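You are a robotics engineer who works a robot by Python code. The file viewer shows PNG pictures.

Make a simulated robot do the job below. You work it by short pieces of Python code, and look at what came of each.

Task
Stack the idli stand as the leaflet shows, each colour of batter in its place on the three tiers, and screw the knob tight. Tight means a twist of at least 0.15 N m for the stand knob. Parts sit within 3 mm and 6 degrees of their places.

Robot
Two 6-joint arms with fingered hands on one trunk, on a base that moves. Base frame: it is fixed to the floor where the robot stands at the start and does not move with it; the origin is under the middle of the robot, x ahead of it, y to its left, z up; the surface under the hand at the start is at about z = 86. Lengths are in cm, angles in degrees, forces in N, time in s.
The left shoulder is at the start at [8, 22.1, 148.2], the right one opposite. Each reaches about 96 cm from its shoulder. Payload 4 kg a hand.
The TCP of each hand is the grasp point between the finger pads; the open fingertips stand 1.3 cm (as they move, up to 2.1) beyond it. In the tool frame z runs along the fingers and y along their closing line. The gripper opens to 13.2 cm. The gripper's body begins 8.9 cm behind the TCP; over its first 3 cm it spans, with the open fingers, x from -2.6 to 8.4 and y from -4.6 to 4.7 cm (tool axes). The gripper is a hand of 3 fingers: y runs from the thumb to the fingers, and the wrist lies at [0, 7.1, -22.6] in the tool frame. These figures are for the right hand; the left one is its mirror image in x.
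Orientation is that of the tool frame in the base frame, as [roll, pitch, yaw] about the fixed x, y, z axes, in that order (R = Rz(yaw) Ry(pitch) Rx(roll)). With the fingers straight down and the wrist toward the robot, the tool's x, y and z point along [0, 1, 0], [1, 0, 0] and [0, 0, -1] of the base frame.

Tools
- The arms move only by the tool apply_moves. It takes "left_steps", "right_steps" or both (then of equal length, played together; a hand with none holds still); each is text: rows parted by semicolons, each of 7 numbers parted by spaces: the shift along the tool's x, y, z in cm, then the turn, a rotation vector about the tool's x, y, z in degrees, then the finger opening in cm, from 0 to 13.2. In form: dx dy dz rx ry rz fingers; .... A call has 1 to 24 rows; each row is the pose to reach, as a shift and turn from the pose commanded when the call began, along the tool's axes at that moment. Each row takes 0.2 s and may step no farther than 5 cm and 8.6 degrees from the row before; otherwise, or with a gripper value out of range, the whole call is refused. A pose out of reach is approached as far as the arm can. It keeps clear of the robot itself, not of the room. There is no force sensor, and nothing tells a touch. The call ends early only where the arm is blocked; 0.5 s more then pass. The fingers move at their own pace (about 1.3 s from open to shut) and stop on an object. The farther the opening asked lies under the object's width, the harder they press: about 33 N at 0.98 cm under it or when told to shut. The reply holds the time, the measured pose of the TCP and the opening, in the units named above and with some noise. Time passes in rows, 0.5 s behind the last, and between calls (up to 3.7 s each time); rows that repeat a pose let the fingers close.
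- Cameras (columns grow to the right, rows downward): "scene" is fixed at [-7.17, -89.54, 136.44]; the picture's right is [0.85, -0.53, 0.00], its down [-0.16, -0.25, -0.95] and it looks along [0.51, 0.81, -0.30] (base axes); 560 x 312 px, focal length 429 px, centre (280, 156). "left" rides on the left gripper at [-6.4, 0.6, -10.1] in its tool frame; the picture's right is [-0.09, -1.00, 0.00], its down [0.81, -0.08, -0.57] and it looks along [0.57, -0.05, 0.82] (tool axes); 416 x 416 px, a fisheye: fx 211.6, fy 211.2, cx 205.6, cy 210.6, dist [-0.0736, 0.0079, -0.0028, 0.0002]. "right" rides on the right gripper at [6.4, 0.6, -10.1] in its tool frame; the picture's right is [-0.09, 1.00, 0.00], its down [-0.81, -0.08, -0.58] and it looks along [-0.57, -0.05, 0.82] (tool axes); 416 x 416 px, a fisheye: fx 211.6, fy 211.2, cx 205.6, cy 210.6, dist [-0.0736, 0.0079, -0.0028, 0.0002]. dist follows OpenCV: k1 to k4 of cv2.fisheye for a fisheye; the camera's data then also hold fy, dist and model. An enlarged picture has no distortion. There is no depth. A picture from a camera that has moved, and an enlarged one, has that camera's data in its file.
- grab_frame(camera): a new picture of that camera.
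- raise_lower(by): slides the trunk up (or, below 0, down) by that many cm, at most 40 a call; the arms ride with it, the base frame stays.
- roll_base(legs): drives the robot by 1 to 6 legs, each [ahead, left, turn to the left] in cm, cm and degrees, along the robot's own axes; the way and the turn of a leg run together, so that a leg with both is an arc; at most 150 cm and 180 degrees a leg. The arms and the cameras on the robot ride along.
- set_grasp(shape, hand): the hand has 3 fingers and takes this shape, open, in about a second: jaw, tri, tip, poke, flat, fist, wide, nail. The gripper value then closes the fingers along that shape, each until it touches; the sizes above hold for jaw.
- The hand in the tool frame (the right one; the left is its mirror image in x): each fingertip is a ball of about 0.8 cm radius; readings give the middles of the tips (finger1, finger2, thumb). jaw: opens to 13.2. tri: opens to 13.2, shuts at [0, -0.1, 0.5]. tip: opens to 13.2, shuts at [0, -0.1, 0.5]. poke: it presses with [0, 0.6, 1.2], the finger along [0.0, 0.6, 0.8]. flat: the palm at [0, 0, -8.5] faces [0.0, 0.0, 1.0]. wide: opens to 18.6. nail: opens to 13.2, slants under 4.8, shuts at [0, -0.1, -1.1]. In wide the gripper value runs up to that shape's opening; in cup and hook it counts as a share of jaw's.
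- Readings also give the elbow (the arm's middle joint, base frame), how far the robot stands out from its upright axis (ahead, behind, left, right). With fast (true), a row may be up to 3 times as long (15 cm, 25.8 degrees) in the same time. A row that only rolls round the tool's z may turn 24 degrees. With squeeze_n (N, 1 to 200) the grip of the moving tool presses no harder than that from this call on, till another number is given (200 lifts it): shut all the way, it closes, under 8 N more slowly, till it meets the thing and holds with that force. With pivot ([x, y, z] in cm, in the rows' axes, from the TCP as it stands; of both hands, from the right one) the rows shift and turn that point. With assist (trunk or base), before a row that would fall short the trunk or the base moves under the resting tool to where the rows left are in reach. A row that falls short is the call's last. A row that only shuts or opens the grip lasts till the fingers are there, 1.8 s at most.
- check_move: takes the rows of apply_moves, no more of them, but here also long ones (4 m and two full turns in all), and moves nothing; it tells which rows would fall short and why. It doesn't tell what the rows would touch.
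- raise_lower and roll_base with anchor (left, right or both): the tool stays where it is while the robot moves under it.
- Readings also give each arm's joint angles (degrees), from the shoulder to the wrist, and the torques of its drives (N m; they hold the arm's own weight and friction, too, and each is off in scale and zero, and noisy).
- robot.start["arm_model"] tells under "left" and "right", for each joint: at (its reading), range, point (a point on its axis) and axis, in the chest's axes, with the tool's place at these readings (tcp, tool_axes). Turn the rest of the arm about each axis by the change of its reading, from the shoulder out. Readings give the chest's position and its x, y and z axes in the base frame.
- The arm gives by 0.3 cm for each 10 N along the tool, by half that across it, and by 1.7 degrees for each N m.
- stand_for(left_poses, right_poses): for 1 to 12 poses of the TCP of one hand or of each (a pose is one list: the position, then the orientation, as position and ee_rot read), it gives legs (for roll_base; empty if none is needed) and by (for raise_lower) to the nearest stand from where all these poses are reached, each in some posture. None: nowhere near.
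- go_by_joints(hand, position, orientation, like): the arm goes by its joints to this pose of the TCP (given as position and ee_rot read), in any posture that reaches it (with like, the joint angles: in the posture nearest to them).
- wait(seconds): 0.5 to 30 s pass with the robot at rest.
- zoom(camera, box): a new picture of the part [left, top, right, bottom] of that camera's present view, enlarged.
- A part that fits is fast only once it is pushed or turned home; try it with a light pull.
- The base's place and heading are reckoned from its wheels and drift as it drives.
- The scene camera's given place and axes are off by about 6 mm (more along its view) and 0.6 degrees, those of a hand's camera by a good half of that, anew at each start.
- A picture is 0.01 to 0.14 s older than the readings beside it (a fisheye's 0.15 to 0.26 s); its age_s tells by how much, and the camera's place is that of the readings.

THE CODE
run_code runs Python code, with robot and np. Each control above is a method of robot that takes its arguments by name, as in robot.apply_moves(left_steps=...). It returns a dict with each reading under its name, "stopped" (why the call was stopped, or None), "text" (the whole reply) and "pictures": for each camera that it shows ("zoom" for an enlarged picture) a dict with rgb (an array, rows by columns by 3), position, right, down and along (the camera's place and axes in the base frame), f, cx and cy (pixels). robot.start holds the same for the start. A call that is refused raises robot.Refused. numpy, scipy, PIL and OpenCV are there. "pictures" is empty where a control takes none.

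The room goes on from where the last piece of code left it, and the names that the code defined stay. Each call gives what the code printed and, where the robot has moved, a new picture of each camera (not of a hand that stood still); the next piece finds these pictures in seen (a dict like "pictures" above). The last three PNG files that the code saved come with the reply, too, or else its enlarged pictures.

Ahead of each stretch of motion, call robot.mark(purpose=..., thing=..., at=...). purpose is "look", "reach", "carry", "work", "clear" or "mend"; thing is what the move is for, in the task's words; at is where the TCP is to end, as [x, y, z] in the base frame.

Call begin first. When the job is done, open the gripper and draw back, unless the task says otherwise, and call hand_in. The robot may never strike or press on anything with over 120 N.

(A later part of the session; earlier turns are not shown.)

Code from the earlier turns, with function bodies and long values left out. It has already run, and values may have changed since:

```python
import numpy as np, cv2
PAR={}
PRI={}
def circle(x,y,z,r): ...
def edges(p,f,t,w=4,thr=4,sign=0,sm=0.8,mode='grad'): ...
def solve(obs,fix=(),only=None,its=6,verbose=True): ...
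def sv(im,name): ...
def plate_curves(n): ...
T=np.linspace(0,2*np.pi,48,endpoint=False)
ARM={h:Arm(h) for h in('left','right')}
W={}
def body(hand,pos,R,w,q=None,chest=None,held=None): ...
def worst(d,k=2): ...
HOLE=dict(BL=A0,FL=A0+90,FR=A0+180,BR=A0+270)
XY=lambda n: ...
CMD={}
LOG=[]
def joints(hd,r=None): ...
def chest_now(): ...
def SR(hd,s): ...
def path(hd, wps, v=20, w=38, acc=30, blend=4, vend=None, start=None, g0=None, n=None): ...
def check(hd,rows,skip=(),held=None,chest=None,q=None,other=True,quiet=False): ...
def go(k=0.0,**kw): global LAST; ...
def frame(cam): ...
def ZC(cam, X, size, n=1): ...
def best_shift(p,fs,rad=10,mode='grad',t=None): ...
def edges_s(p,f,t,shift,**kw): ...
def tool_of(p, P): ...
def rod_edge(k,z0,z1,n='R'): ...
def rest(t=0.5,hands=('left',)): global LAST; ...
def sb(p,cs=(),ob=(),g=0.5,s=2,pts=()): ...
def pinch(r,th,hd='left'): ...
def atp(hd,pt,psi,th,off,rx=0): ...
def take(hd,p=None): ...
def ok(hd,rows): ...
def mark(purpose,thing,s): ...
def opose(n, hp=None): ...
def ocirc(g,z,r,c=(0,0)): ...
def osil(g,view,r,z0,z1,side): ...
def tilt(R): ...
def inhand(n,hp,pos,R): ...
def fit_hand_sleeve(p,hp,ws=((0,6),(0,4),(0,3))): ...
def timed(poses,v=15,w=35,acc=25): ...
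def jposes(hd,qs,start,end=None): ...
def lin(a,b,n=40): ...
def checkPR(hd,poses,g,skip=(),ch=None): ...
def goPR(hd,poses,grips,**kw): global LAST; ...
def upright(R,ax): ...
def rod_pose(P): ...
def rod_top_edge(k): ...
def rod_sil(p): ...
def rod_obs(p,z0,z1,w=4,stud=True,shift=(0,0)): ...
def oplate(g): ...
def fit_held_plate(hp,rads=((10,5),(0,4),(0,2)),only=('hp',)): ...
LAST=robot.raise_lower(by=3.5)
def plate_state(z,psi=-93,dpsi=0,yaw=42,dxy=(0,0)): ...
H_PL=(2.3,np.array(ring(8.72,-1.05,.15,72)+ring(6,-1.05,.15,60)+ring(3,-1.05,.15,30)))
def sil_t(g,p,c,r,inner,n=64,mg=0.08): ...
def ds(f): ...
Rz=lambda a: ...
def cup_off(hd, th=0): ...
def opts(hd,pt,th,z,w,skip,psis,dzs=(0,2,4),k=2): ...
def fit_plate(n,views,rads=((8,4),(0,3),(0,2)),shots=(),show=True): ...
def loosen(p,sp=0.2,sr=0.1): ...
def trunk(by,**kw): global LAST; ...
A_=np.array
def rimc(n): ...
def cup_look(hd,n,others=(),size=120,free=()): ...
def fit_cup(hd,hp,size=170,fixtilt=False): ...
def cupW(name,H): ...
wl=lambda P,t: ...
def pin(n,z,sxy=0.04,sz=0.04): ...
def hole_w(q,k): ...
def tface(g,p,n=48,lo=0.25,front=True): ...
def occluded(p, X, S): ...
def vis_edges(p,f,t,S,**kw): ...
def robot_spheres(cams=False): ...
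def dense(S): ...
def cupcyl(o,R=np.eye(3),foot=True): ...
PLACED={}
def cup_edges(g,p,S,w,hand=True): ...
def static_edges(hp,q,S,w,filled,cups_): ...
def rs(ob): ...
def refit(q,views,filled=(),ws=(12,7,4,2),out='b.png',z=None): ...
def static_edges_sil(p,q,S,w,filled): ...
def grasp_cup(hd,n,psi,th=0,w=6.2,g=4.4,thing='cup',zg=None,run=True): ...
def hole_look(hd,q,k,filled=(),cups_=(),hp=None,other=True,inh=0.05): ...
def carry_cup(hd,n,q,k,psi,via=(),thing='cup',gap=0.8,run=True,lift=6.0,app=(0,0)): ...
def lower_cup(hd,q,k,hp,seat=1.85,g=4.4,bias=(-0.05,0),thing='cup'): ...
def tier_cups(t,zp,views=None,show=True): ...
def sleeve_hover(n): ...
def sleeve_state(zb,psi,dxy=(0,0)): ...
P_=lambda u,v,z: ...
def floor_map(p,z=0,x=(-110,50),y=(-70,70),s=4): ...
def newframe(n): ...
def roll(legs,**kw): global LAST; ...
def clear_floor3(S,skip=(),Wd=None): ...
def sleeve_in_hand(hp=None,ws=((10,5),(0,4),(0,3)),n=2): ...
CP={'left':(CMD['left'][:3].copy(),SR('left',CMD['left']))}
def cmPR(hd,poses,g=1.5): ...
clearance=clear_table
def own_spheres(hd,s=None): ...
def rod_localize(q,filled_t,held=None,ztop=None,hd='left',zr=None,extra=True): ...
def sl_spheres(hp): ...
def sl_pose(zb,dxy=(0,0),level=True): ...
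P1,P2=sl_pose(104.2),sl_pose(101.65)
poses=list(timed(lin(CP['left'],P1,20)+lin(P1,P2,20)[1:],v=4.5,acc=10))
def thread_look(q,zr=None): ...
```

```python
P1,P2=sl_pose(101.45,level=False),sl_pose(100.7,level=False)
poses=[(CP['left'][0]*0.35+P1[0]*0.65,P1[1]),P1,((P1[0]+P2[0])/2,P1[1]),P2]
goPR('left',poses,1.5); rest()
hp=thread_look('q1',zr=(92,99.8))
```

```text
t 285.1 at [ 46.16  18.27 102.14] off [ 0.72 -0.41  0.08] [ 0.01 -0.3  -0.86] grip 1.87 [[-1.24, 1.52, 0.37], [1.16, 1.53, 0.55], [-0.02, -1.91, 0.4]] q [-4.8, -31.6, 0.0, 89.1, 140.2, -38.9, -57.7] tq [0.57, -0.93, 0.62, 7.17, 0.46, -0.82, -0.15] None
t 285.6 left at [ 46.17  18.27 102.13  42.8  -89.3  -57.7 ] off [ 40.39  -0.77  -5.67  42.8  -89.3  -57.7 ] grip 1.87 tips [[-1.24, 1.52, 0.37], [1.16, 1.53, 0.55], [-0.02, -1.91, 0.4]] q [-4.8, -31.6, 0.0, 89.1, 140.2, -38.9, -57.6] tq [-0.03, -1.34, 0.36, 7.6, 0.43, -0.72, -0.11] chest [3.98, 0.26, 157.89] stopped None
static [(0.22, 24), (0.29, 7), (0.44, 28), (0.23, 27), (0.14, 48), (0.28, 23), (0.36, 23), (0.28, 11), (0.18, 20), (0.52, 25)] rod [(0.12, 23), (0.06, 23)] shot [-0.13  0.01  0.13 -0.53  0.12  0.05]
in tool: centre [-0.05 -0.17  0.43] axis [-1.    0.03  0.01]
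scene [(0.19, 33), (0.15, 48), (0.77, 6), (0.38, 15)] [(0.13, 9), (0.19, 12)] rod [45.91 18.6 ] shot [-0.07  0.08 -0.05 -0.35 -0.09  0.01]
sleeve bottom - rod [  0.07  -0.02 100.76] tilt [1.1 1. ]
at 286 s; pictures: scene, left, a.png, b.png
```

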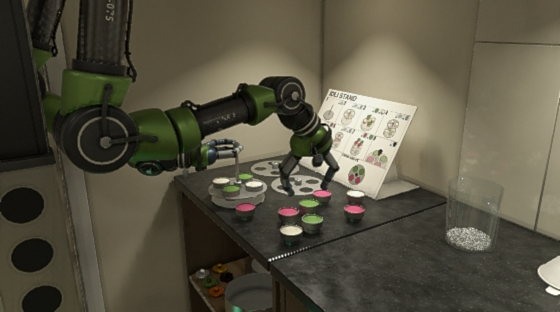

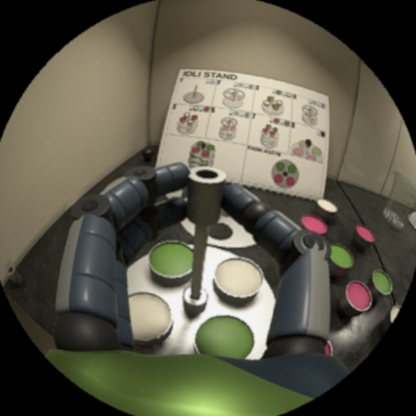

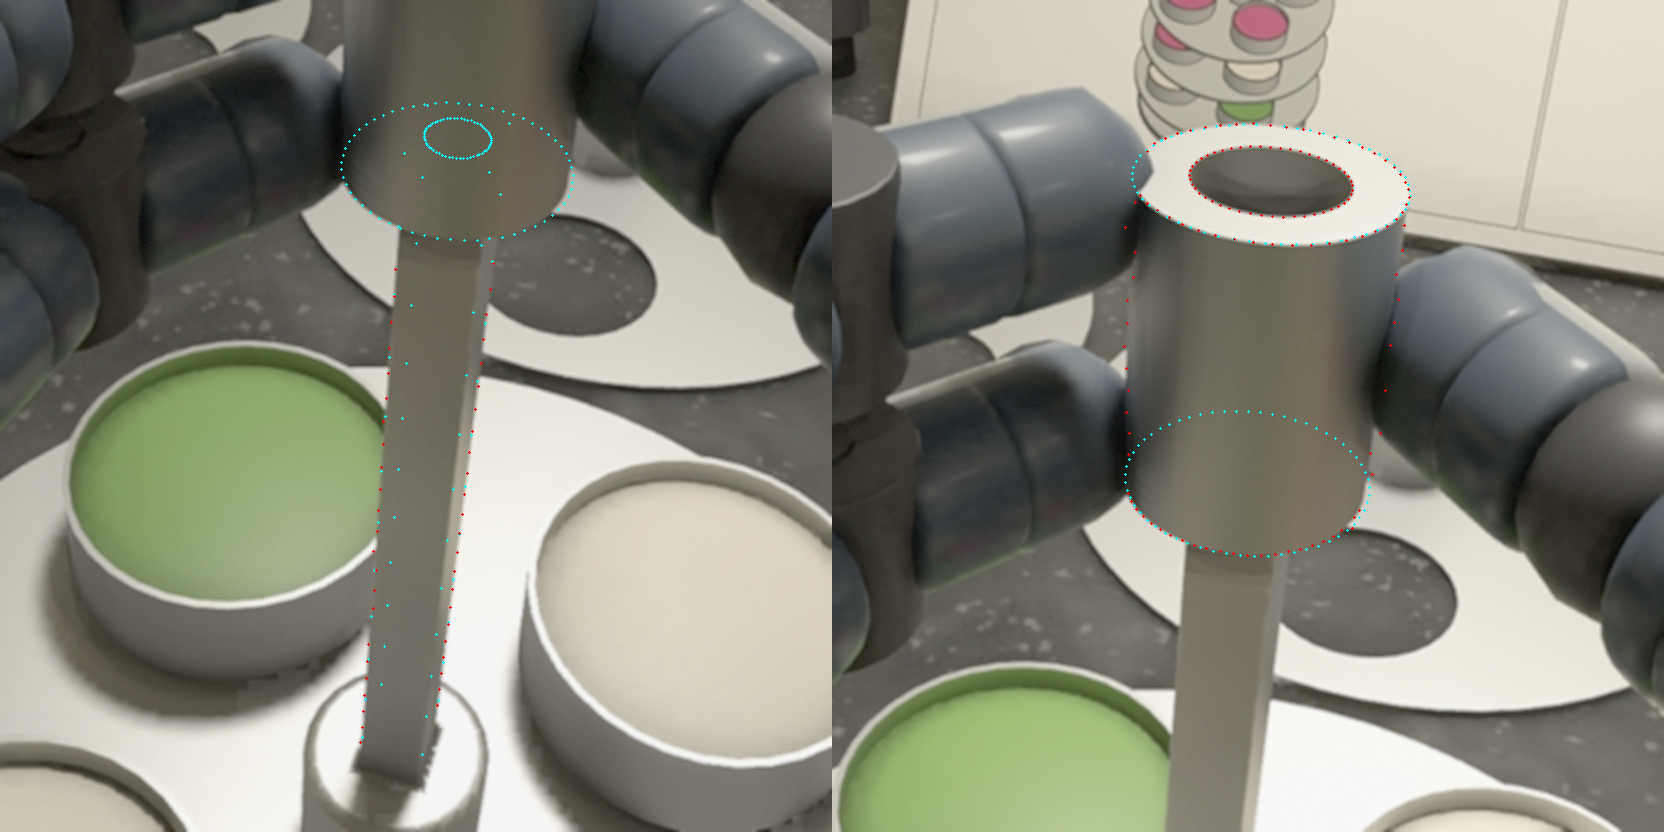

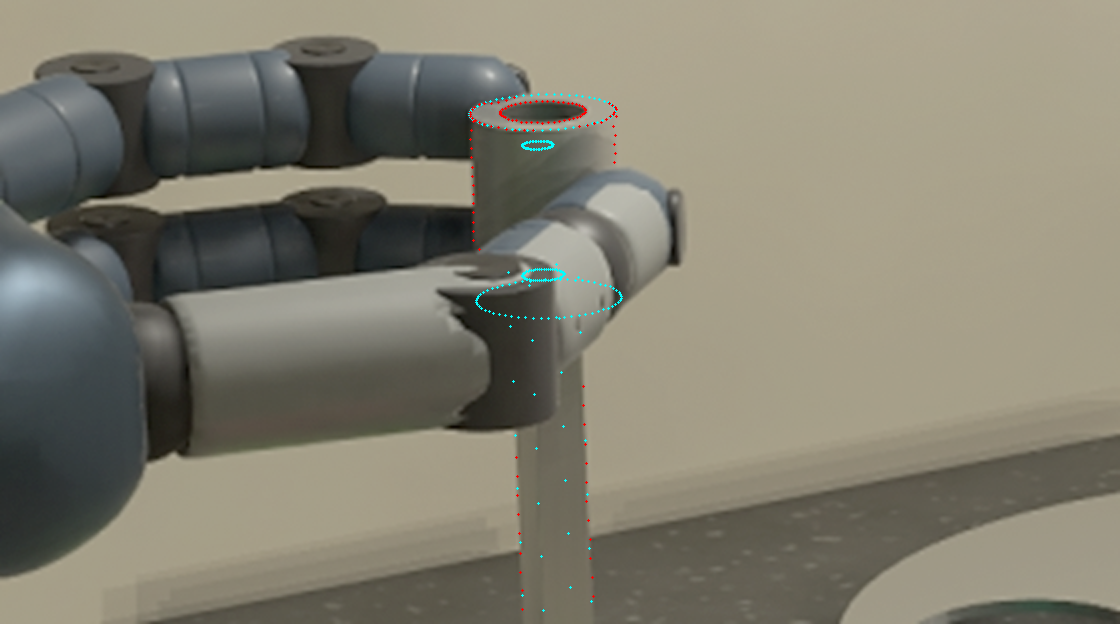

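```python
for k in HOLE: W['1'+k]=[(*hole_w('q1',k)[0][:2],2.7,89.5,91.42)]
for zb in (93.6,93.2,92.8,92.4):
    p,R=sl_pose(zb,level=False); q=ARM['left'].ik(p,R,joints('left'),chest_now())[0]
    print(zb,q.round(0),worst(clearance(body('left',p,R,3.5,q,chest_now()),('rod',)),3))
```

```text
93.6 [ -6. -24.  70. 149. -47. -68.] [('1FL', 1.34), ('P1', 1.88), ('1BL', 2.08)]
93.2 [ -6. -23.  68. 149. -48. -69.] [('1FL', 0.94), ('P1', 1.57), ('1BL', 1.77)]
92.8 [ -6. -23.  67. 149. -49. -69.] [('1FL', 0.54), ('P1', 1.28), ('1BL', 1.49)]
92.4 [ -6. -22.  66. 150. -49. -70.] [('1FL', 0.14), ('P1', 1.04), ('1FR', 1.16)]
at 286 s; pictures: none, as the robot has not moved
```

```python
P1=sl_pose(99.5,(-0.03,0),level=False); P2=sl_pose(93.0,(-0.05,0),level=False)
poses=list(timed(lin(CP['left'],P1,10)+lin(P1,P2,30)[1:],v=5,acc=10))
goPR('left',poses,1.5); rest()
hp=frame('left'); ps=ZC('scene',np.r_[XY('R'),93],60)
sv(np.hstack([sb(ZC('left',np.r_[XY('R'),93.5],120),g=0.6,s=1)[50:362],sb(ps,g=0.7,s=1)]),'a.png')
```

```text
t 288.0 at [46.13 18.2  94.46] off [ 0.68 -0.51  0.12] [ 0.02 -0.41 -0.73] grip 1.87 [[-1.24, 1.52, 0.37], [1.16, 1.53, 0.55], [0.0, -1.79, 0.41]] q [-5.0, -22.4, 0.0, 66.7, 148.5, -49.6, -68.9] tq [0.47, 0.31, 0.41, 5.81, 0.29, -1.01, -0.16] None
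t 288.5 left at [ 46.15  18.19  94.45  40.5  -89.2  -59.9 ] off [ 40.37  -0.85 -13.35  40.5  -89.2  -59.9 ] grip 1.87 tips [[-1.24, 1.52, 0.37], [1.16, 1.53, 0.55], [0.0, -1.79, 0.41]] q [-5.0, -22.4, 0.0, 66.7, 148.4, -49.6, -68.9] tq [-0.37, -0.29, 0.65, 6.38, 0.36, -0.9, -0.15] chest [4.01, 0.27, 157.89] stopped None
at 288 s; pictures: scene, left, a.png
```

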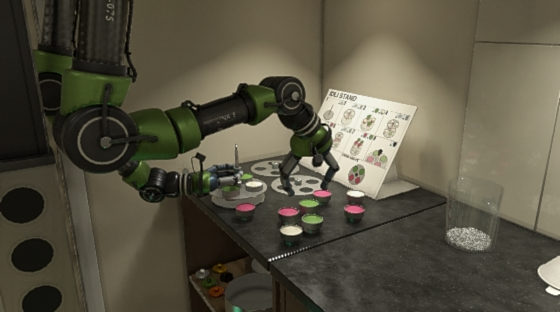

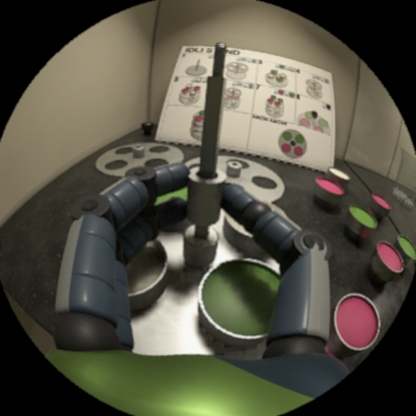

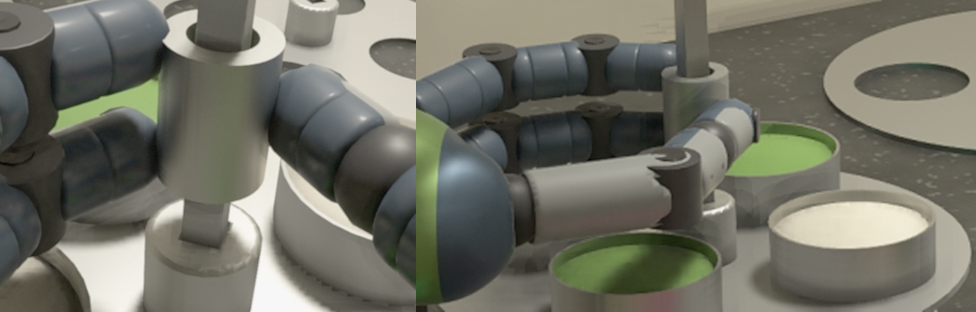

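```python
W['sl2']=[(45.91,18.61,1.1,91.5,94.35)]
ZH=86.27+1.18   # pinch height on a hub lying on the counter
print(PAR['zp'],[r_['left_position'] for r_ in LOG if r_['t'] in (111.6,)])
ch=chest_now()
p0,R0=CP['left']
Pa=(p0-R0[:,2]*3.5+[0,0,1.5],R0)
sH=atp('left',np.r_[XY('A'),ZH+4.5],-150,0,pinch(1.19,0)); PH=(sH[:3],SR('left',sH))
qH=ARM['left'].any(*PH,ch); print(qH.round(0))
q0=joints('left'); qa=ARM['left'].ik(*Pa,q0,ch)[0]; print(qa.round(0))
So=robot_spheres()[1]
def path_report(poses,g):
    checkPR('left',poses,g)
    q=joints('left'); m=99
    for p,R in poses:
        q=ARM['left'].ik(p,R,q,ch,clip=False)[0]; S=body('left',p,R,g,q,ch)
        m=min(m,(np.linalg.norm(S[:,None,:3]-So[None,:,:3],axis=-1)-S[:,None,3]-So[None,:,3]).min())
    print('other arm %.1f'%m, 'length %.0f'%sum(np.linalg.norm(a[0]-b[0]) for a,b in zip(poses[:-1],poses[1:])), A_([p for p,_ in poses]).round(0)[::3].tolist())
for qs in ([qa+(qa-q0)*0.8,[0,-25,105,110,-50,-70],[5,5,100,10,-60,-95],qH+[0,-3,15,0,-8,0],qH],[qa+(qa-q0)*0.8,[0,-25,110,100,-40,-70],[5,5,95,0,-50,-95],qH+[0,-3,15,0,-8,0],qH]):
    poses=timed(jposes('left',qs,CP['left'],PH),v=22,w=38,acc=25)
    path_report(poses,3.4)
```

```text
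86.28155923661612 [[51.71, 37.66, 87.94]]
[  -9.   21.   60.  -31.  -53. -128.]
[-15. -29.  74. 161. -45. -76.]
37 rows, margin 11 dq 6 [  -9.   21.   60.  -31.  -53. -128.] [('rod', (-0.76, 3)), ('sl2', (0.51, 1)), ('1FL', (1.0, 0)), ('P1', (1.55, 0)), ('1FR', (2.02, 0))]
other arm 16.1 length 65 [[45.0, 19.0, 95.0], [45.0, 15.0, 101.0], [48.0, 10.0, 109.0], [50.0, 6.0, 113.0], [51.0, 2.0, 114.0], [53.0, -0.0, 113.0], [55.0, -1.0, 110.0], [58.0, 1.0, 106.0], [61.0, 4.0, 102.0], [64.0, 9.0, 99.0], [66.0, 14.0, 97.0], [68.0, 17.0, 95.0], [67.0, 18.0, 92.0]]
37 rows, margin 11 dq 7 [  -9.   21.   60.  -31.  -53. -128.] [('rod', (-0.66, 3)), ('sl2', (0.45, 1)), ('1FL', (1.01, 0)), ('P1', (1.55, 0)), ('1FR', (2.02, 0))]
other arm 16.9 length 61 [[45.0, 19.0, 95.0], [46.0, 15.0, 101.0], [48.0, 10.0, 108.0], [51.0, 6.0, 112.0], [52.0, 3.0, 113.0], [54.0, 1.0, 112.0], [57.0, 1.0, 109.0], [59.0, 2.0, 105.0], [62.0, 5.0, 102.0], [65.0, 9.0, 99.0], [67.0, 14.0, 97.0], [68.0, 17.0, 95.0], [67.0, 18.0, 92.0]]
at 288 s; pictures: none, as the robot has not moved
```

```python
from scipy.special import comb
def bez(P,n=150):
    P=A_(P,float); t=np.linspace(0,1,n)[:,None]; k=len(P)-1
    return sum(comb(k,i)*(1-t)**(k-i)*t**i*P[i] for i in range(k+1))
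qs=[q0,q0,[0,-25,110,100,-45,-70],[5,5,95,0,-55,-95],qH,qH]
J=jposes('left',qs,CP['left'],PH)
for ctrl in ([p0,p0-R0[:,2]*7+[0,0,1],[35,16,100],[38,15,116],[55,14,116],[67,17,108],PH[0]+[0,0,5],PH[0]],):
    Pp=bez(ctrl,len(J))
    poses=timed([(p,R) for p,(_,R) in zip(Pp,J)],v=22,w=38,acc=25)
    path_report(poses,3.4)
    print(cmPR('left',poses[1::2][:24],3.4))
```

```text
37 rows, margin 1 dq 21 [  -9.   21.   60.  -31.  -53. -128.] [('rod', (-0.43, 14)), ('sl2', (0.52, 0)), ('1FL', (0.85, 0)), ('P1', (1.5, 0)), ('1FR', (1.85, 0))]
other arm 22.5 length 52 [[45.0, 19.0, 94.0], [40.0, 17.0, 99.0], [41.0, 16.0, 105.0], [44.0, 16.0, 108.0], [47.0, 16.0, 109.0], [50.0, 16.0, 110.0], [54.0, 16.0, 109.0], [57.0, 16.0, 108.0], [60.0, 16.0, 107.0], [63.0, 17.0, 104.0], [65.0, 17.0, 101.0], [67.0, 18.0, 96.0], [67.0, 18.0, 92.0]]
left hand would fall short: row 4, 5, 6, 7, 8, 9, 10, 11, 12, 13, 14, 15, 16, 17 (row 4: the arm would meet the robot's body; short by 1.8 cm and 8.0 degrees; another posture of the arm reaches the last pose; with assist the robot looks for a place from which
at 288 s; pictures: scene
```

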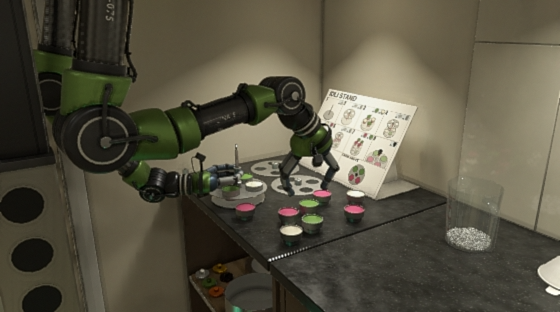

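```python
Pu=(p0+[-0.8,-0.1,11.5],R0); qu=ARM['left'].ik(*Pu,q0,ch)[0]; print(qu.round(0))
def jposes2(hd,qs,start,end):
    Q=A_(qs,float); B=bez(Q); F=[ARM[hd].fk(q,ch)[:2] for q in B]; t=np.linspace(0,1,len(B))
    d0=(start[0]-F[0][0],cv2.Rodrigues(start[1]@F[0][1].T)[0].ravel()); d1=(end[0]-F[-1][0],cv2.Rodrigues(end[1]@F[-1][1].T)[0].ravel())
    return [(p+d0[0]+(d1[0]-d0[0])*u,cv2.Rodrigues(d0[1]+(d1[1]-d0[1])*u)[0]@R) for (p,R),u in zip(F,t)]
for mid in ([[8,-15,105,90,-40,-55],[10,10,85,0,-50,-95]],[[12,-20,105,90,-45,-50],[14,5,85,10,-55,-90]]):
    qs=[qu,qu+(qu-q0)*0.25+[3,3,0,-8,0,0]]+mid+[qH+[2,-3,14,0,-7,0],qH]
    J=lin(CP['left'],Pu,30)[:-1]+jposes2('left',qs,Pu,PH)
    poses=timed(J,v=22,w=38,acc=25)
    path_report(poses,3.6)
    print(cmPR('left',poses[1::2][:24],3.4))
```

```text
[ -7. -36.  99. 139. -33. -54.]
39 rows, margin 15 dq 9 [  -9.   21.   60.  -31.  -53. -128.] [('sl2', (0.64, 0)), ('rod', (1.18, 1)), ('1FL', (1.3, 0)), ('P1', (1.89, 0)), ('1BL', (2.11, 0))]
other arm 24.0 length 62 [[45.0, 19.0, 95.0], [45.0, 19.0, 102.0], [49.0, 18.0, 112.0], [54.0, 15.0, 115.0], [57.0, 13.0, 117.0], [60.0, 11.0, 116.0], [62.0, 9.0, 113.0], [65.0, 9.0, 109.0], [66.0, 10.0, 105.0], [67.0, 12.0, 101.0], [68.0, 15.0, 98.0], [68.0, 18.0, 96.0], [68.0, 18.0, 94.0]]
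left hand would fall short: row 15, 16, 17, 18, 19 (row 15: joint 4 at its end (1 is at the shoulder); short by 1.4 cm and 170.0 degrees; another posture of the arm reaches the last pose; with assist the robot looks for a place from which the rows are in reach
39 rows, margin 15 dq 9 [  -9.   21.   60.  -31.  -53. -128.] [('sl2', (0.64, 0)), ('rod', (1.18, 1)), ('1FL', (1.29, 0)), ('P1', (1.88, 0)), ('1BL', (2.1, 0))]
other arm 24.5 length 57 [[45.0, 19.0, 95.0], [45.0, 19.0, 102.0], [49.0, 18.0, 111.0], [53.0, 16.0, 114.0], [56.0, 14.0, 115.0], [59.0, 11.0, 113.0], [61.0, 10.0, 110.0], [62.0, 10.0, 106.0], [64.0, 11.0, 102.0], [65.0, 13.0, 98.0], [66.0, 16.0, 96.0], [67.0, 18.0, 95.0], [67.0, 18.0, 94.0]]
left hand would fall short: row 15, 16, 17, 18, 19 (row 15: joint 4 at its end (1 is at the shoulder); short by 1.2 cm and 172.0 degrees; another posture of the arm reaches the last pose; with assist the robot looks for a place from which the rows are in reach
at 288 s; pictures: scene
```

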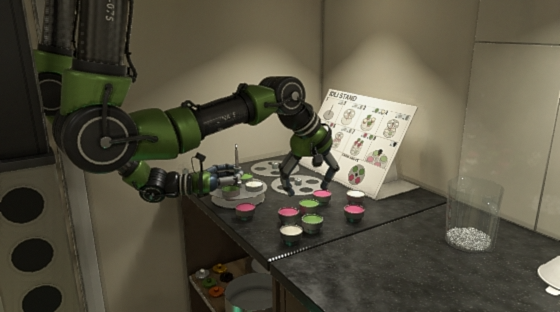

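```python
robot.mark(purpose='clear',thing='second sleeve',at=[round(float(v),1) for v in Pu[0]])
goPR('left',[CP['left']],3.6)
ps=ZC('scene',np.r_[XY('R'),93],60); z=ZC('left',np.r_[XY('R'),93.],120)
sv(np.hstack([sb(z,g=0.6,s=1)[50:362],sb(ps,g=0.7,s=1)]),'a.png')
print(cmPR('left',poses[:22],3.6))
```

```text
t 289.6 at [46.18 18.19 94.42] off [ 0.73 -0.52  0.08] [-0.04 -0.34 -0.73] grip 3.59 [[-1.14, 2.43, 0.51], [1.23, 2.5, 0.48], [0.01, -2.68, 0.4]] q [-5.0, -22.3, 0.0, 66.5, 148.5, -49.6, -68.9] tq [-0.26, 0.44, 0.59, 5.73, 0.3, -0.89, -0.15] None
every row is in reach
left fingertips at the last pose, as now bent (base frame): [[61.6, 7.6, 107.5], [63.3, 8.9, 108.5], [63.8, 9.9, 103.3]]
at 290 s; pictures: scene, left, a.png
```

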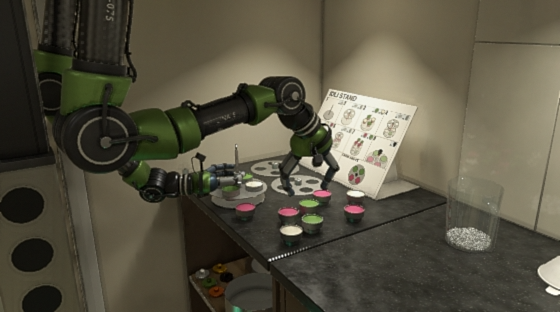

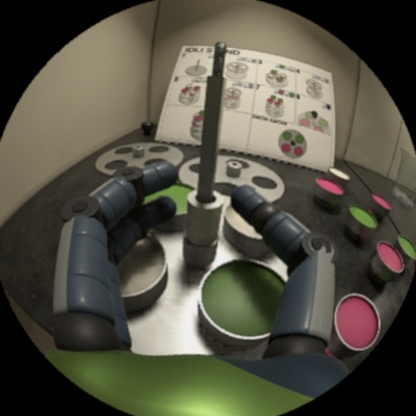

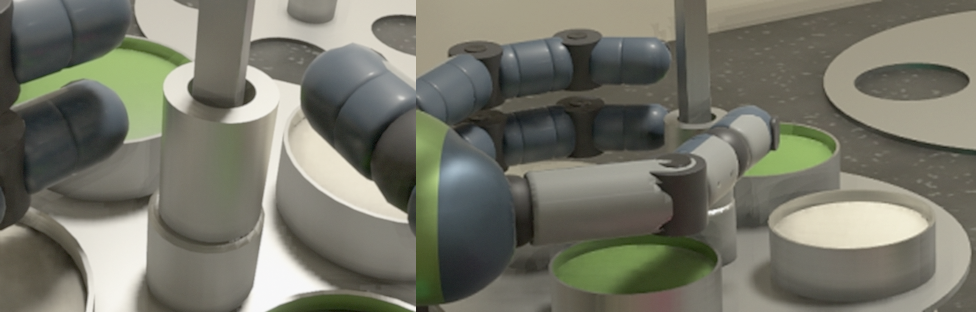

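```python
mark('reach','second plate',sH-np.r_[0,0,4.5,0,0,0])
goPR('left',poses[:20],3.6); goPR('left',poses[20:],3.3)
CMD['left']=sH.copy(); rest()
def plate_hover(n):
    hp=frame('left'); s=loosen(hp,0.3,0.15); z=ZC('left',np.r_[XY(n),87],210,2)
    S,_=own_spheres('left',tool_of(hp,PAR)); hub=A_([[*XY(n),zz,1.25] for zz in (86.6,87.1,87.5)])
    for rad,w in ((14,5),(0,4),(0,3)):
        cs=plate_curves(n); sh=best_shift(z,cs,rad) if rad else (0,0)
        S,_=own_spheres('left',tool_of(hp,PAR)); S=np.r_[S,hub]
        ob=[]
        for c_,sg,t in [(cs[0],-1,np.linspace(0,2*np.pi,96,endpoint=False))]+[(c_,1,T) for c_ in cs[1:]]:
            t=t[~occluded(z,c_(PAR,t),S)]
            if len(t)>4: ob.append(edges_s(z,c_,t,sh,w=w,sign=sg))
        ob=[o for o in ob if o is not None]
        solve(ob,only=(s+'_',),verbose=False)
    print(rs(ob),np.round([PAR[s+'_'+a+str(i)] for a in 'pr' for i in range(3)],2)); take('left',hp)
    sv(sb(z,plate_curves(n)+[circle(n+'x',n+'y',88.2,1.1)],ob,g=0.7,s=2),'a.png')
    return hp
hp=plate_hover('A')
ps=ZC('scene',np.r_[XY('R'),92],50); sv(sb(ps,[circle('Rx','Ry',94.33,'rs'),circle('Rx','Ry',91.53,'rs')],g=0.7,s=2),'b.png')
```

```text
t 294.6 at [ 61.81   9.41 108.45] off [ 0.44 -0.63  0.12] [-0.09 -0.34 -0.88] grip 3.65 [[-1.18, 2.63, 0.4], [1.16, 2.64, 0.48], [0.01, -2.68, 0.4]] q [6.3, -7.4, 0.0, 91.8, 48.8, -48.0, -79.6] tq [-0.53, 6.49, 0.41, 8.88, 0.74, 0.31, 0.13] None
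t 298.8 at [67.77 16.79 92.8 ] off [ 0.61 -0.85  0.36] [-0.29 -0.51 -0.6 ] grip 3.3 [[-1.2, 2.5, 0.48], [1.21, 2.28, 0.52], [-0.04, -2.52, 0.41]] q [-9.1, 19.9, 0.0, 62.1, -30.7, -52.7, -127.8] tq [-0.42, 15.15, 0.51, 7.83, -0.28, 0.35, 0.06] None
t 299.3 left at [  67.74   16.79   92.78 -150.6     0.5     0.3 ] off [ 0.58 -0.85  0.34 -0.6   0.5   0.3 ] grip 3.3 tips [[-1.2, 2.5, 0.48], [1.21, 2.28, 0.52], [-0.04, -2.52, 0.41]] q [-9.1, 19.8, 0.0, 62.1, -30.7, -52.7, -127.7] tq [0.09, 15.47, 0.43, 8.16, -0.21, 0.29, 0.01] chest [4.16, 0.1, 157.98] stopped None
[(0.13, 71), (0.02, 30), (0.17, 47), (0.06, 48), (0.15, 15)] [ 0.04 -0.11 -0.17  0.07 -0.03 -0.07]
left true [  67.1    17.5    92.71 -149.8     0.52    0.14] true-cmd [-0.06 -0.14  0.27  0.2   0.52  0.14]
at 299 s; pictures: scene, left, a.png, b.png
```

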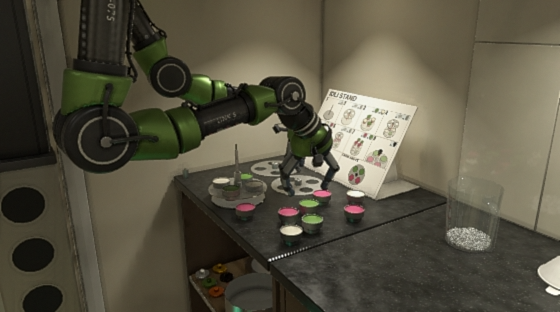

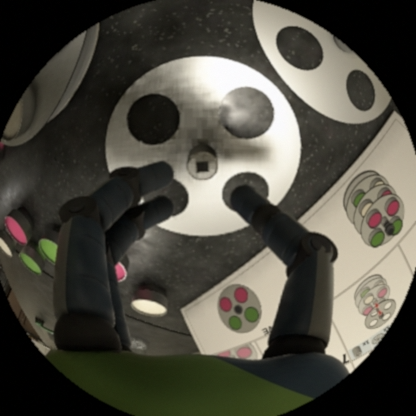

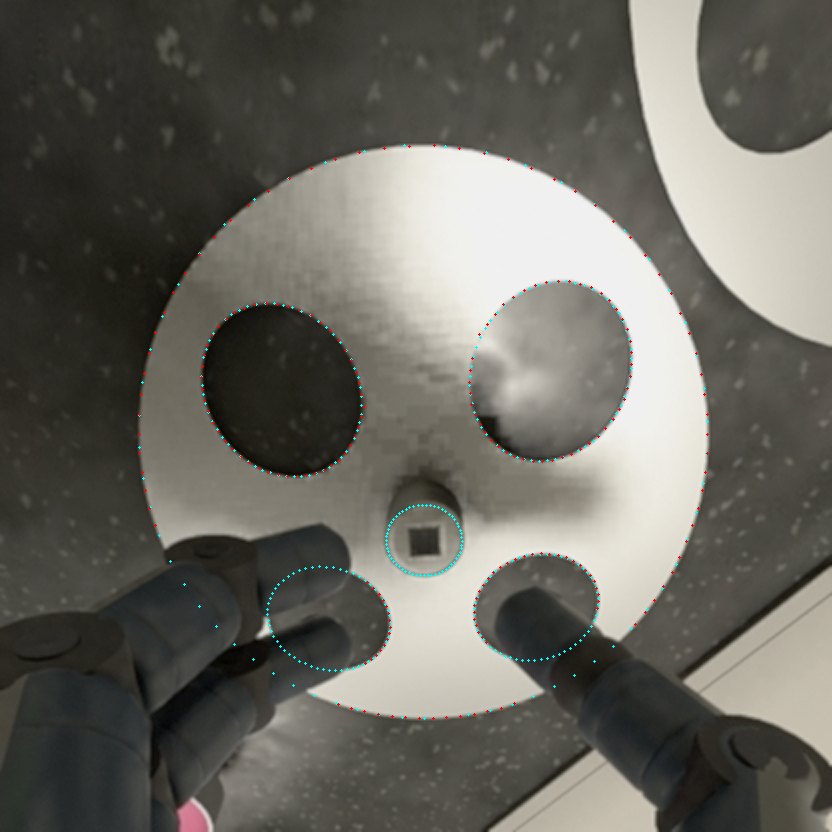

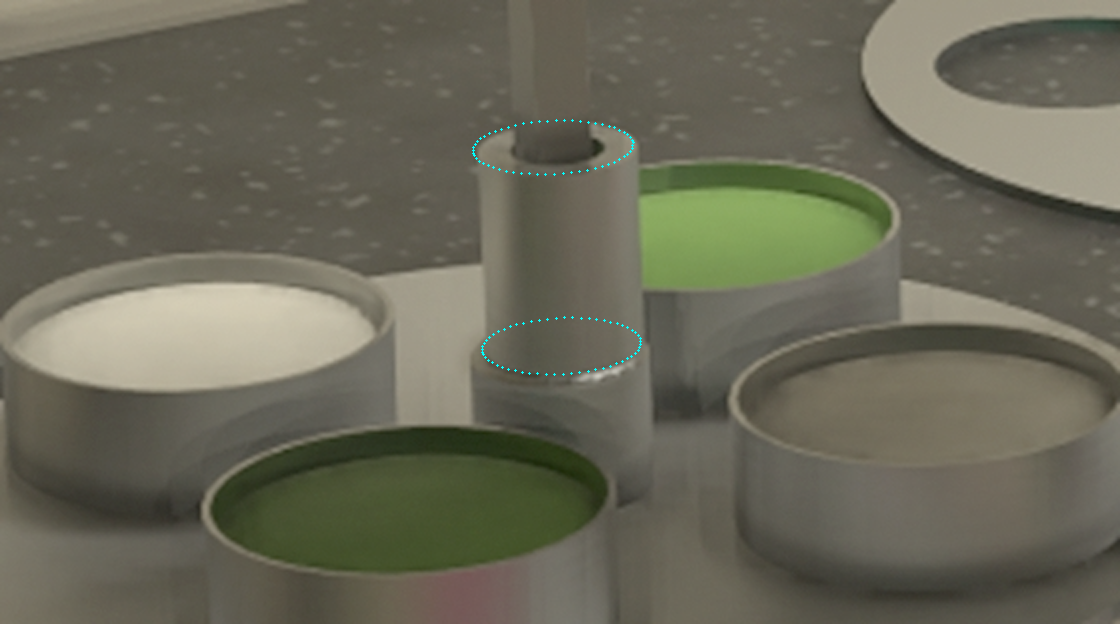

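```python
def grasp_plate(n,psi,thing):
    sG=atp('left',np.r_[XY(n),PAR['zp']],psi,0,A_([0.04,0.22,1.58]))
    sH=sG.copy(); sH[2]+=2.4
    rows=path('left',[(sH,3.3,0.8),(sG,3.3,0,4)],v=8,acc=16)
    check('left',rows,skip=('table',)); ok('left',rows)
    mark('reach',thing,sG)
    go(left=rows); rest()
    hp=plate_hover(n); p_,R_=tool_of(hp,PAR); o=R_.T@(np.r_[XY(n),PAR['zp']]-p_); print('plate in tool',o.round(2))
    return hp,o
hp,o=grasp_plate('A',-150,'second plate')
```

```text
left 6 rows; ik err 0.01; joint margin 44.5 (0.0, 'j7') dq/row 4 q [  -9.   24.   47.  -36.  -44. -121.] [('A', (0.22, 5.0)), ('B', (7.1, 5.0)), ('P1', (7.17, 5.0)), ('rod', (8.28, 5.0)), ('leaflet', (8.65, 5.0))]
t 300.9 left at [  67.86   17.06   87.91 -151.2     0.      0.  ] off [ 0.67 -0.62  0.05 -1.2   0.    0.  ] grip 3.3 tips [[-1.2, 2.5, 0.48], [1.21, 2.28, 0.52], [-0.04, -2.52, 0.41]] q [-8.8, 23.9, 0.0, 47.3, -35.6, -43.7, -121.1] tq [0.34, 16.6, 0.39, 7.44, -0.29, 0.3, 0.03] chest [4.18, 0.1, 157.98] stopped None
t 301.4 left at [  67.87   17.06   87.92 -151.2     0.1     0.  ] off [ 0.68 -0.62  0.06 -1.2   0.1   0.  ] grip 3.3 tips [[-1.2, 2.5, 0.48], [1.21, 2.28, 0.52], [-0.04, -2.52, 0.41]] q [-8.8, 23.9, 0.0, 47.3, -35.6, -43.7, -121.0] tq [-0.13, 16.18, 0.54, 7.71, -0.21, 0.24, 0.03] chest [4.16, 0.1, 157.98] stopped None
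[(0.12, 32), (0.09, 20), (0.3, 48), (0.19, 35), (0.06, 24)] [-0.03  0.03 -0.04  0.04 -0.08 -0.02]
left true [  67.16   17.77   87.85 -150.3     0.01   -0.16] true-cmd [-0.03  0.09 -0.01 -0.3   0.01 -0.16]
plate in tool [0.13 0.24 1.57]
at 301 s; pictures: scene, left, a.png
```

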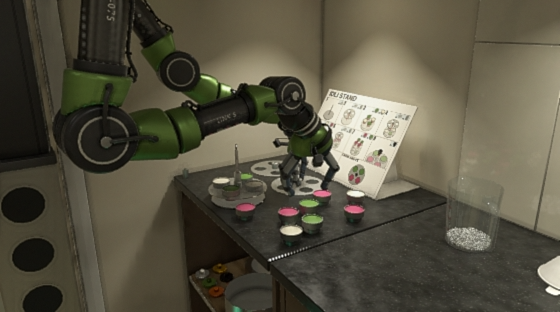

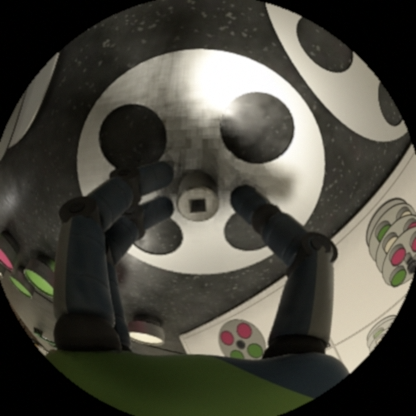

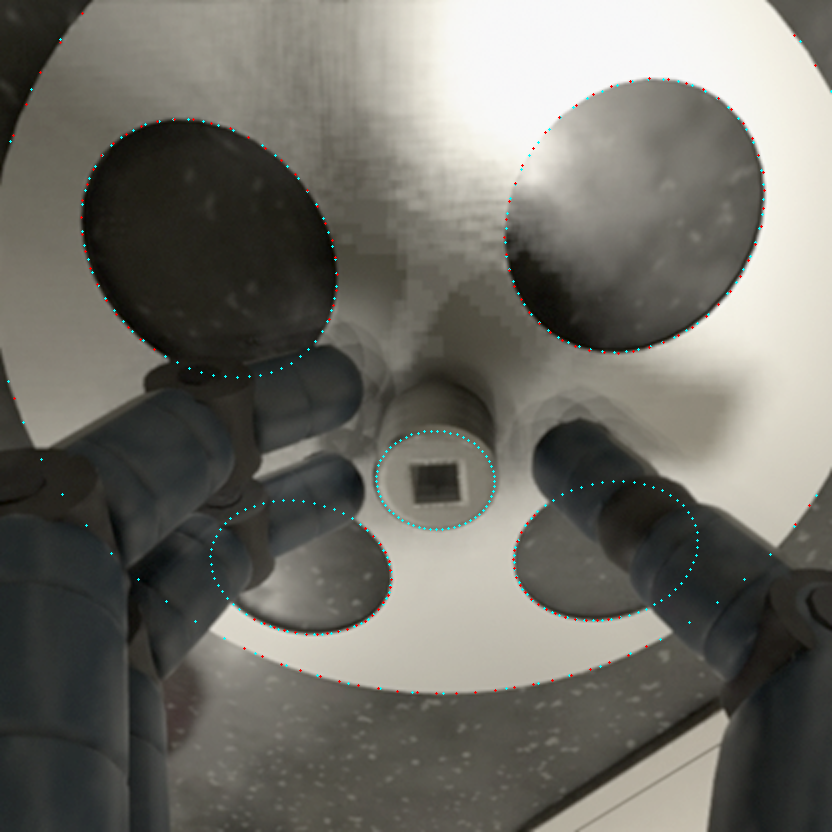

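```python
s1=CMD['left'].copy(); s1[:3]+=SR('left',s1)[:,0]*0.11
r=go(left=A_([np.r_[s1,3.3],np.r_[s1,1.25]]),squeeze_n=16); rest()
hp=frame('left'); inhand('hp',hp,np.r_[XY('A'),PAR['zp']],Rz(PAR['Aa']))
print(ds(fit_held_plate))
def plate_in_hand(rads=((8,5),(0,4),(0,2))):
    hp=frame('left'); g=opose('hp',hp); z=ZC('left',g(PAR)[0]+[0,0,0.7],210,2)
    for rad,w in rads:
        o,R=g(PAR); S,_=own_spheres('left',tool_of(hp,PAR)); S=np.r_[S,A_([np.r_[o+R[:,2]*zz,1.25] for zz in (0.3,0.8,1.3)])]
        cs=oplate(g); sh=best_shift(z,cs,rad) if rad else (0,0); ob=[]
        for i,c_ in enumerate(cs):
            t=sil_t(g,z,(0,0),8.7,False,96) if i==0 else sil_t(g,z,(5.3*np.cos((i-1)*np.pi/2),5.3*np.sin((i-1)*np.pi/2)),2.2,True)
            t=t[~occluded(z,c_(PAR,t),S)]
            if len(t)>4: ob.append(edges_s(z,c_,t,sh,w=w,thr=2))
        ob=[x for x in ob if x is not None]; solve(ob,only=('hp',),verbose=False)
    o,R=g(PAR); oo,RR=opose('hp')(PAR)
    print(rs(ob),'in tool',oo.round(3),'axis',np.degrees(RR[:2,2]).round(2),'world',o.round(2),'yaw %.2f'%np.degrees(np.arctan2(R[1,0],R[0,0])))
    sv(sb(z,oplate(g),ob,g=0.7,s=2),'a.png')
    return hp
hp=plate_in_hand()
s1=CMD['left'].copy(); s1[2]+=1.0
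mark('carry','second plate',np.r_[XY('R'),96.2])
r=go(left=path('left',[(s1,1.25)],v=4,acc=12)); rest()
hp=plate_in_hand()
```

```text
t 303.0 left at [  67.84   16.9    87.74 -151.2     0.1     0.  ] off [ 0.62 -0.78 -0.11 -0.9   0.09  0.16] grip 1.93 tips [[-1.14, 1.57, 0.42], [1.14, 1.5, 0.43], [0.02, -1.61, 0.34]] q [-9.0, 24.1, 0.0, 46.9, -35.8, -43.6, -120.7] tq [-0.45, 16.49, 0.54, 7.69, -0.3, 0.31, 0.05] chest [4.18, 0.11, 157.97] stopped None
t 303.5 left at [  67.81   16.89   87.73 -151.2     0.1     0.  ] off [ 0.59 -0.79 -0.12 -0.9   0.09  0.16] grip 1.87 tips [[-1.18, 1.37, 0.41], [1.2, 1.5, 0.47], [0.02, -1.61, 0.34]] q [-9.0, 24.1, 0.0, 46.9, -35.7, -43.6, -120.8] tq [-0.03, 17.02, 0.59, 7.93, -0.15, 0.24, -0.01] chest [4.18, 0.11, 157.98] stopped None
opose + NULL 'hp' hp () =g ZT + NULL 'left' (100, 85, 310, 265) 2 () =p rads =rad, w oplate_obs + NULL p, g rad, w 0 () =o solve + NULL o list + NULL only () False ('only', 'verbose') () =sd opose + NULL 'hp' () PAR () =oo, RR np concatenate + NULL|self o x =x, x resid + NULL x PAR () x 'sig' * =x () =r_ print + NULL 'plate in tool' oo round + NULL|self 3 () tolist + NULL|self () 'tilt' np degrees + NULL|self np arcsin + NULL|self RR None 2 2 () () 'yaw' round + NULL float + NULL np degrees + NULL|self np arctan2 + NULL|self RR (1, 0) RR (0, 0) () () () 2 () 'px %.2f' np median + NULL|self np abs + NULL|self r_ () () % len + NULL r_ () () g, p o =x
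[(0.19, 27), (0.08, 24), (0.54, 7)] in tool [-0.09  0.42  1.48] axis [-0.67  1.66] world [66.74 17.43 86.3 ] yaw -4.99
t 304.6 left at [  67.84   16.92   88.69 -151.1    -0.2     0.3 ] off [ 0.62 -0.76 -0.16 -0.8  -0.21  0.46] grip 1.8 tips [[-1.18, 1.37, 0.41], [1.2, 1.5, 0.47], [-0.01, -1.54, 0.31]] q [-9.1, 23.1, 0.0, 50.0, -35.1, -45.4, -122.1] tq [0.25, 16.24, 0.55, 8.51, -0.19, 0.2, -0.01] chest [4.18, 0.11, 157.98] stopped None
t 305.1 left at [  67.85   16.95   88.7  -151.1    -0.2     0.3 ] off [ 0.63 -0.73 -0.15 -0.8  -0.21  0.46] grip 1.8 tips [[-1.18, 1.37, 0.41], [1.2, 1.5, 0.47], [-0.01, -1.54, 0.31]] q [-9.1, 23.1, 0.0, 50.1, -35.1, -45.5, -122.2] tq [-0.07, 16.6, 0.5, 8.21, -0.3, 0.28, 0.04] chest [4.18, 0.11, 157.98] stopped None
[(0.09, 40), (0.11, 12), (0.14, 23), (0.19, 26), (0.07, 9)] in tool [0.04 0.2  1.5 ] axis [-0.22  2.32] world [67.13 17.45 87.18] yaw -1.51
at 305 s; pictures: scene, left, a.png
```

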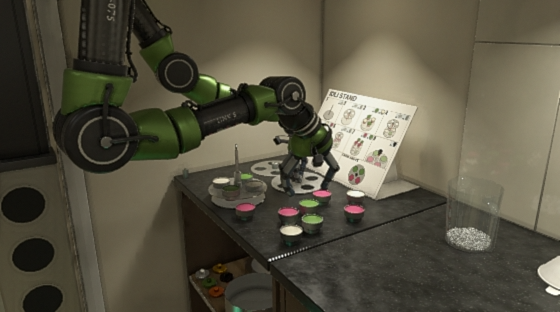

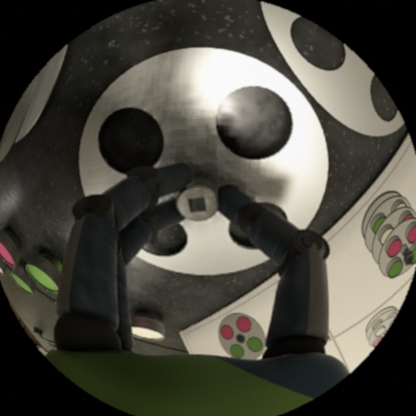

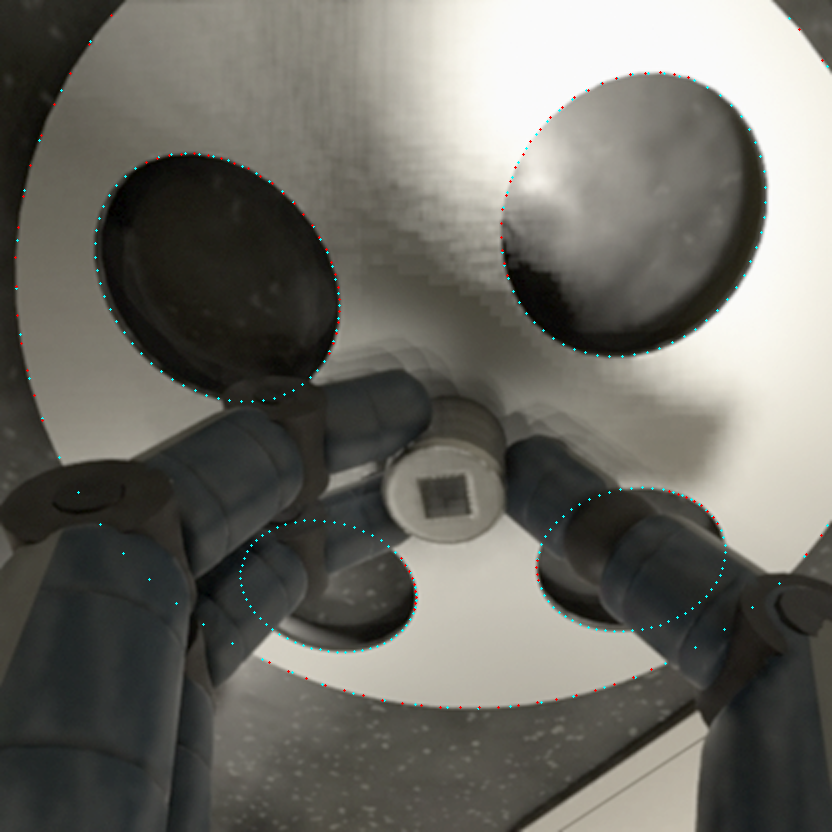

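```python
rest(2.5); hp=plate_in_hand(((0,4),(0,3),(0,2)))
take('left',hp)
s0=CMD['left'].copy()
sT=plate_state(104.2,psi=-105); print(sT)
sA=s0.copy(); sA[2]+=5; sA[3]+=(sT[3]-s0[3])*0.45; sA[4:]=sT[4:]; sA[0]-=0.5
sB=np.r_[62,17.9,105.5,sT[3]-4,sT[4:]]
sC=sT+np.r_[6,0,1.2,0,0,0]
rows=path('left',[(sA,1.25,3,12),(sB,1.25,5,16),(sC,1.25,3,14),(sT,1.25,0,8)],v=16,w=30,acc=20)
print(rows[:,:4].round(1).tolist())
check('left',rows,skip=('A','table'),held=H_PL); ok('left',rows)
```

```text
t 307.6 left at [  67.85   16.94   88.7  -151.1    -0.2     0.3 ] off [ 0.63 -0.74 -0.15 -0.8  -0.21  0.46] grip 1.71 tips [[-1.18, 1.37, 0.41], [1.2, 1.5, 0.47], [0.03, -1.57, 0.28]] q [-9.1, 23.1, 0.0, 50.1, -35.1, -45.5, -122.2] tq [-0.08, 16.98, 0.5, 8.33, -0.27, 0.27, 0.02] chest [4.19, 0.11, 157.98] stopped None
[(0.09, 30), (0.1, 13), (0.17, 24), (0.16, 26), (0.07, 9)] in tool [0.03 0.2  1.52] axis [-0.03  1.18] world [67.14 17.45 87.16] yaw -1.51
left true [  67.29   17.57   88.68 -150.25   -0.18    0.26] true-cmd [ 0.07 -0.11 -0.17  0.05 -0.19  0.42]
[  45.94   18.83  105.72 -106.75   -0.03   -1.18]
[[67.3, 17.6, 88.9, -149.4], [67.2, 17.6, 89.5, -147.1], [67.1, 17.6, 90.4, -143.4], [67.0, 17.6, 91.5, -139.1], [66.9, 17.6, 92.7, -134.7], [66.4, 17.6, 94.5, -129.8], [65.3, 17.7, 97.2, -124.7], [64.2, 17.7, 100.1, -119.8], [62.8, 17.9, 102.8, -115.2], [60.7, 18.0, 104.9, -111.5], [58.2, 18.3, 106.0, -109.3], [55.5, 18.5, 106.4, -108.2], [52.9, 18.7, 106.7, -107.3], [50.8, 18.8, 106.6, -106.9], [49.1, 18.8, 106.4, -106.7], [47.6, 18.8, 106.0, -106.7], [46.4, 18.8, 105.8, -106.7], [45.9, 18.8, 105.7, -106.7]]
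left 18 rows; ik err 0.01; joint margin 9.2 (17.0, 'j6') dq/row 8 q [ -17.   -6.  116.  -41. -106. -103.] [('held-B', (1.15, 0.0)), ('held-rod', (1.21, 14.5)), ('rod', (1.83, 15.5)), ('held-leaflet', (3.56, 0.0)), ('held-P1', (3.66, 3.0))]
at 308 s; pictures: scene, a.png
```

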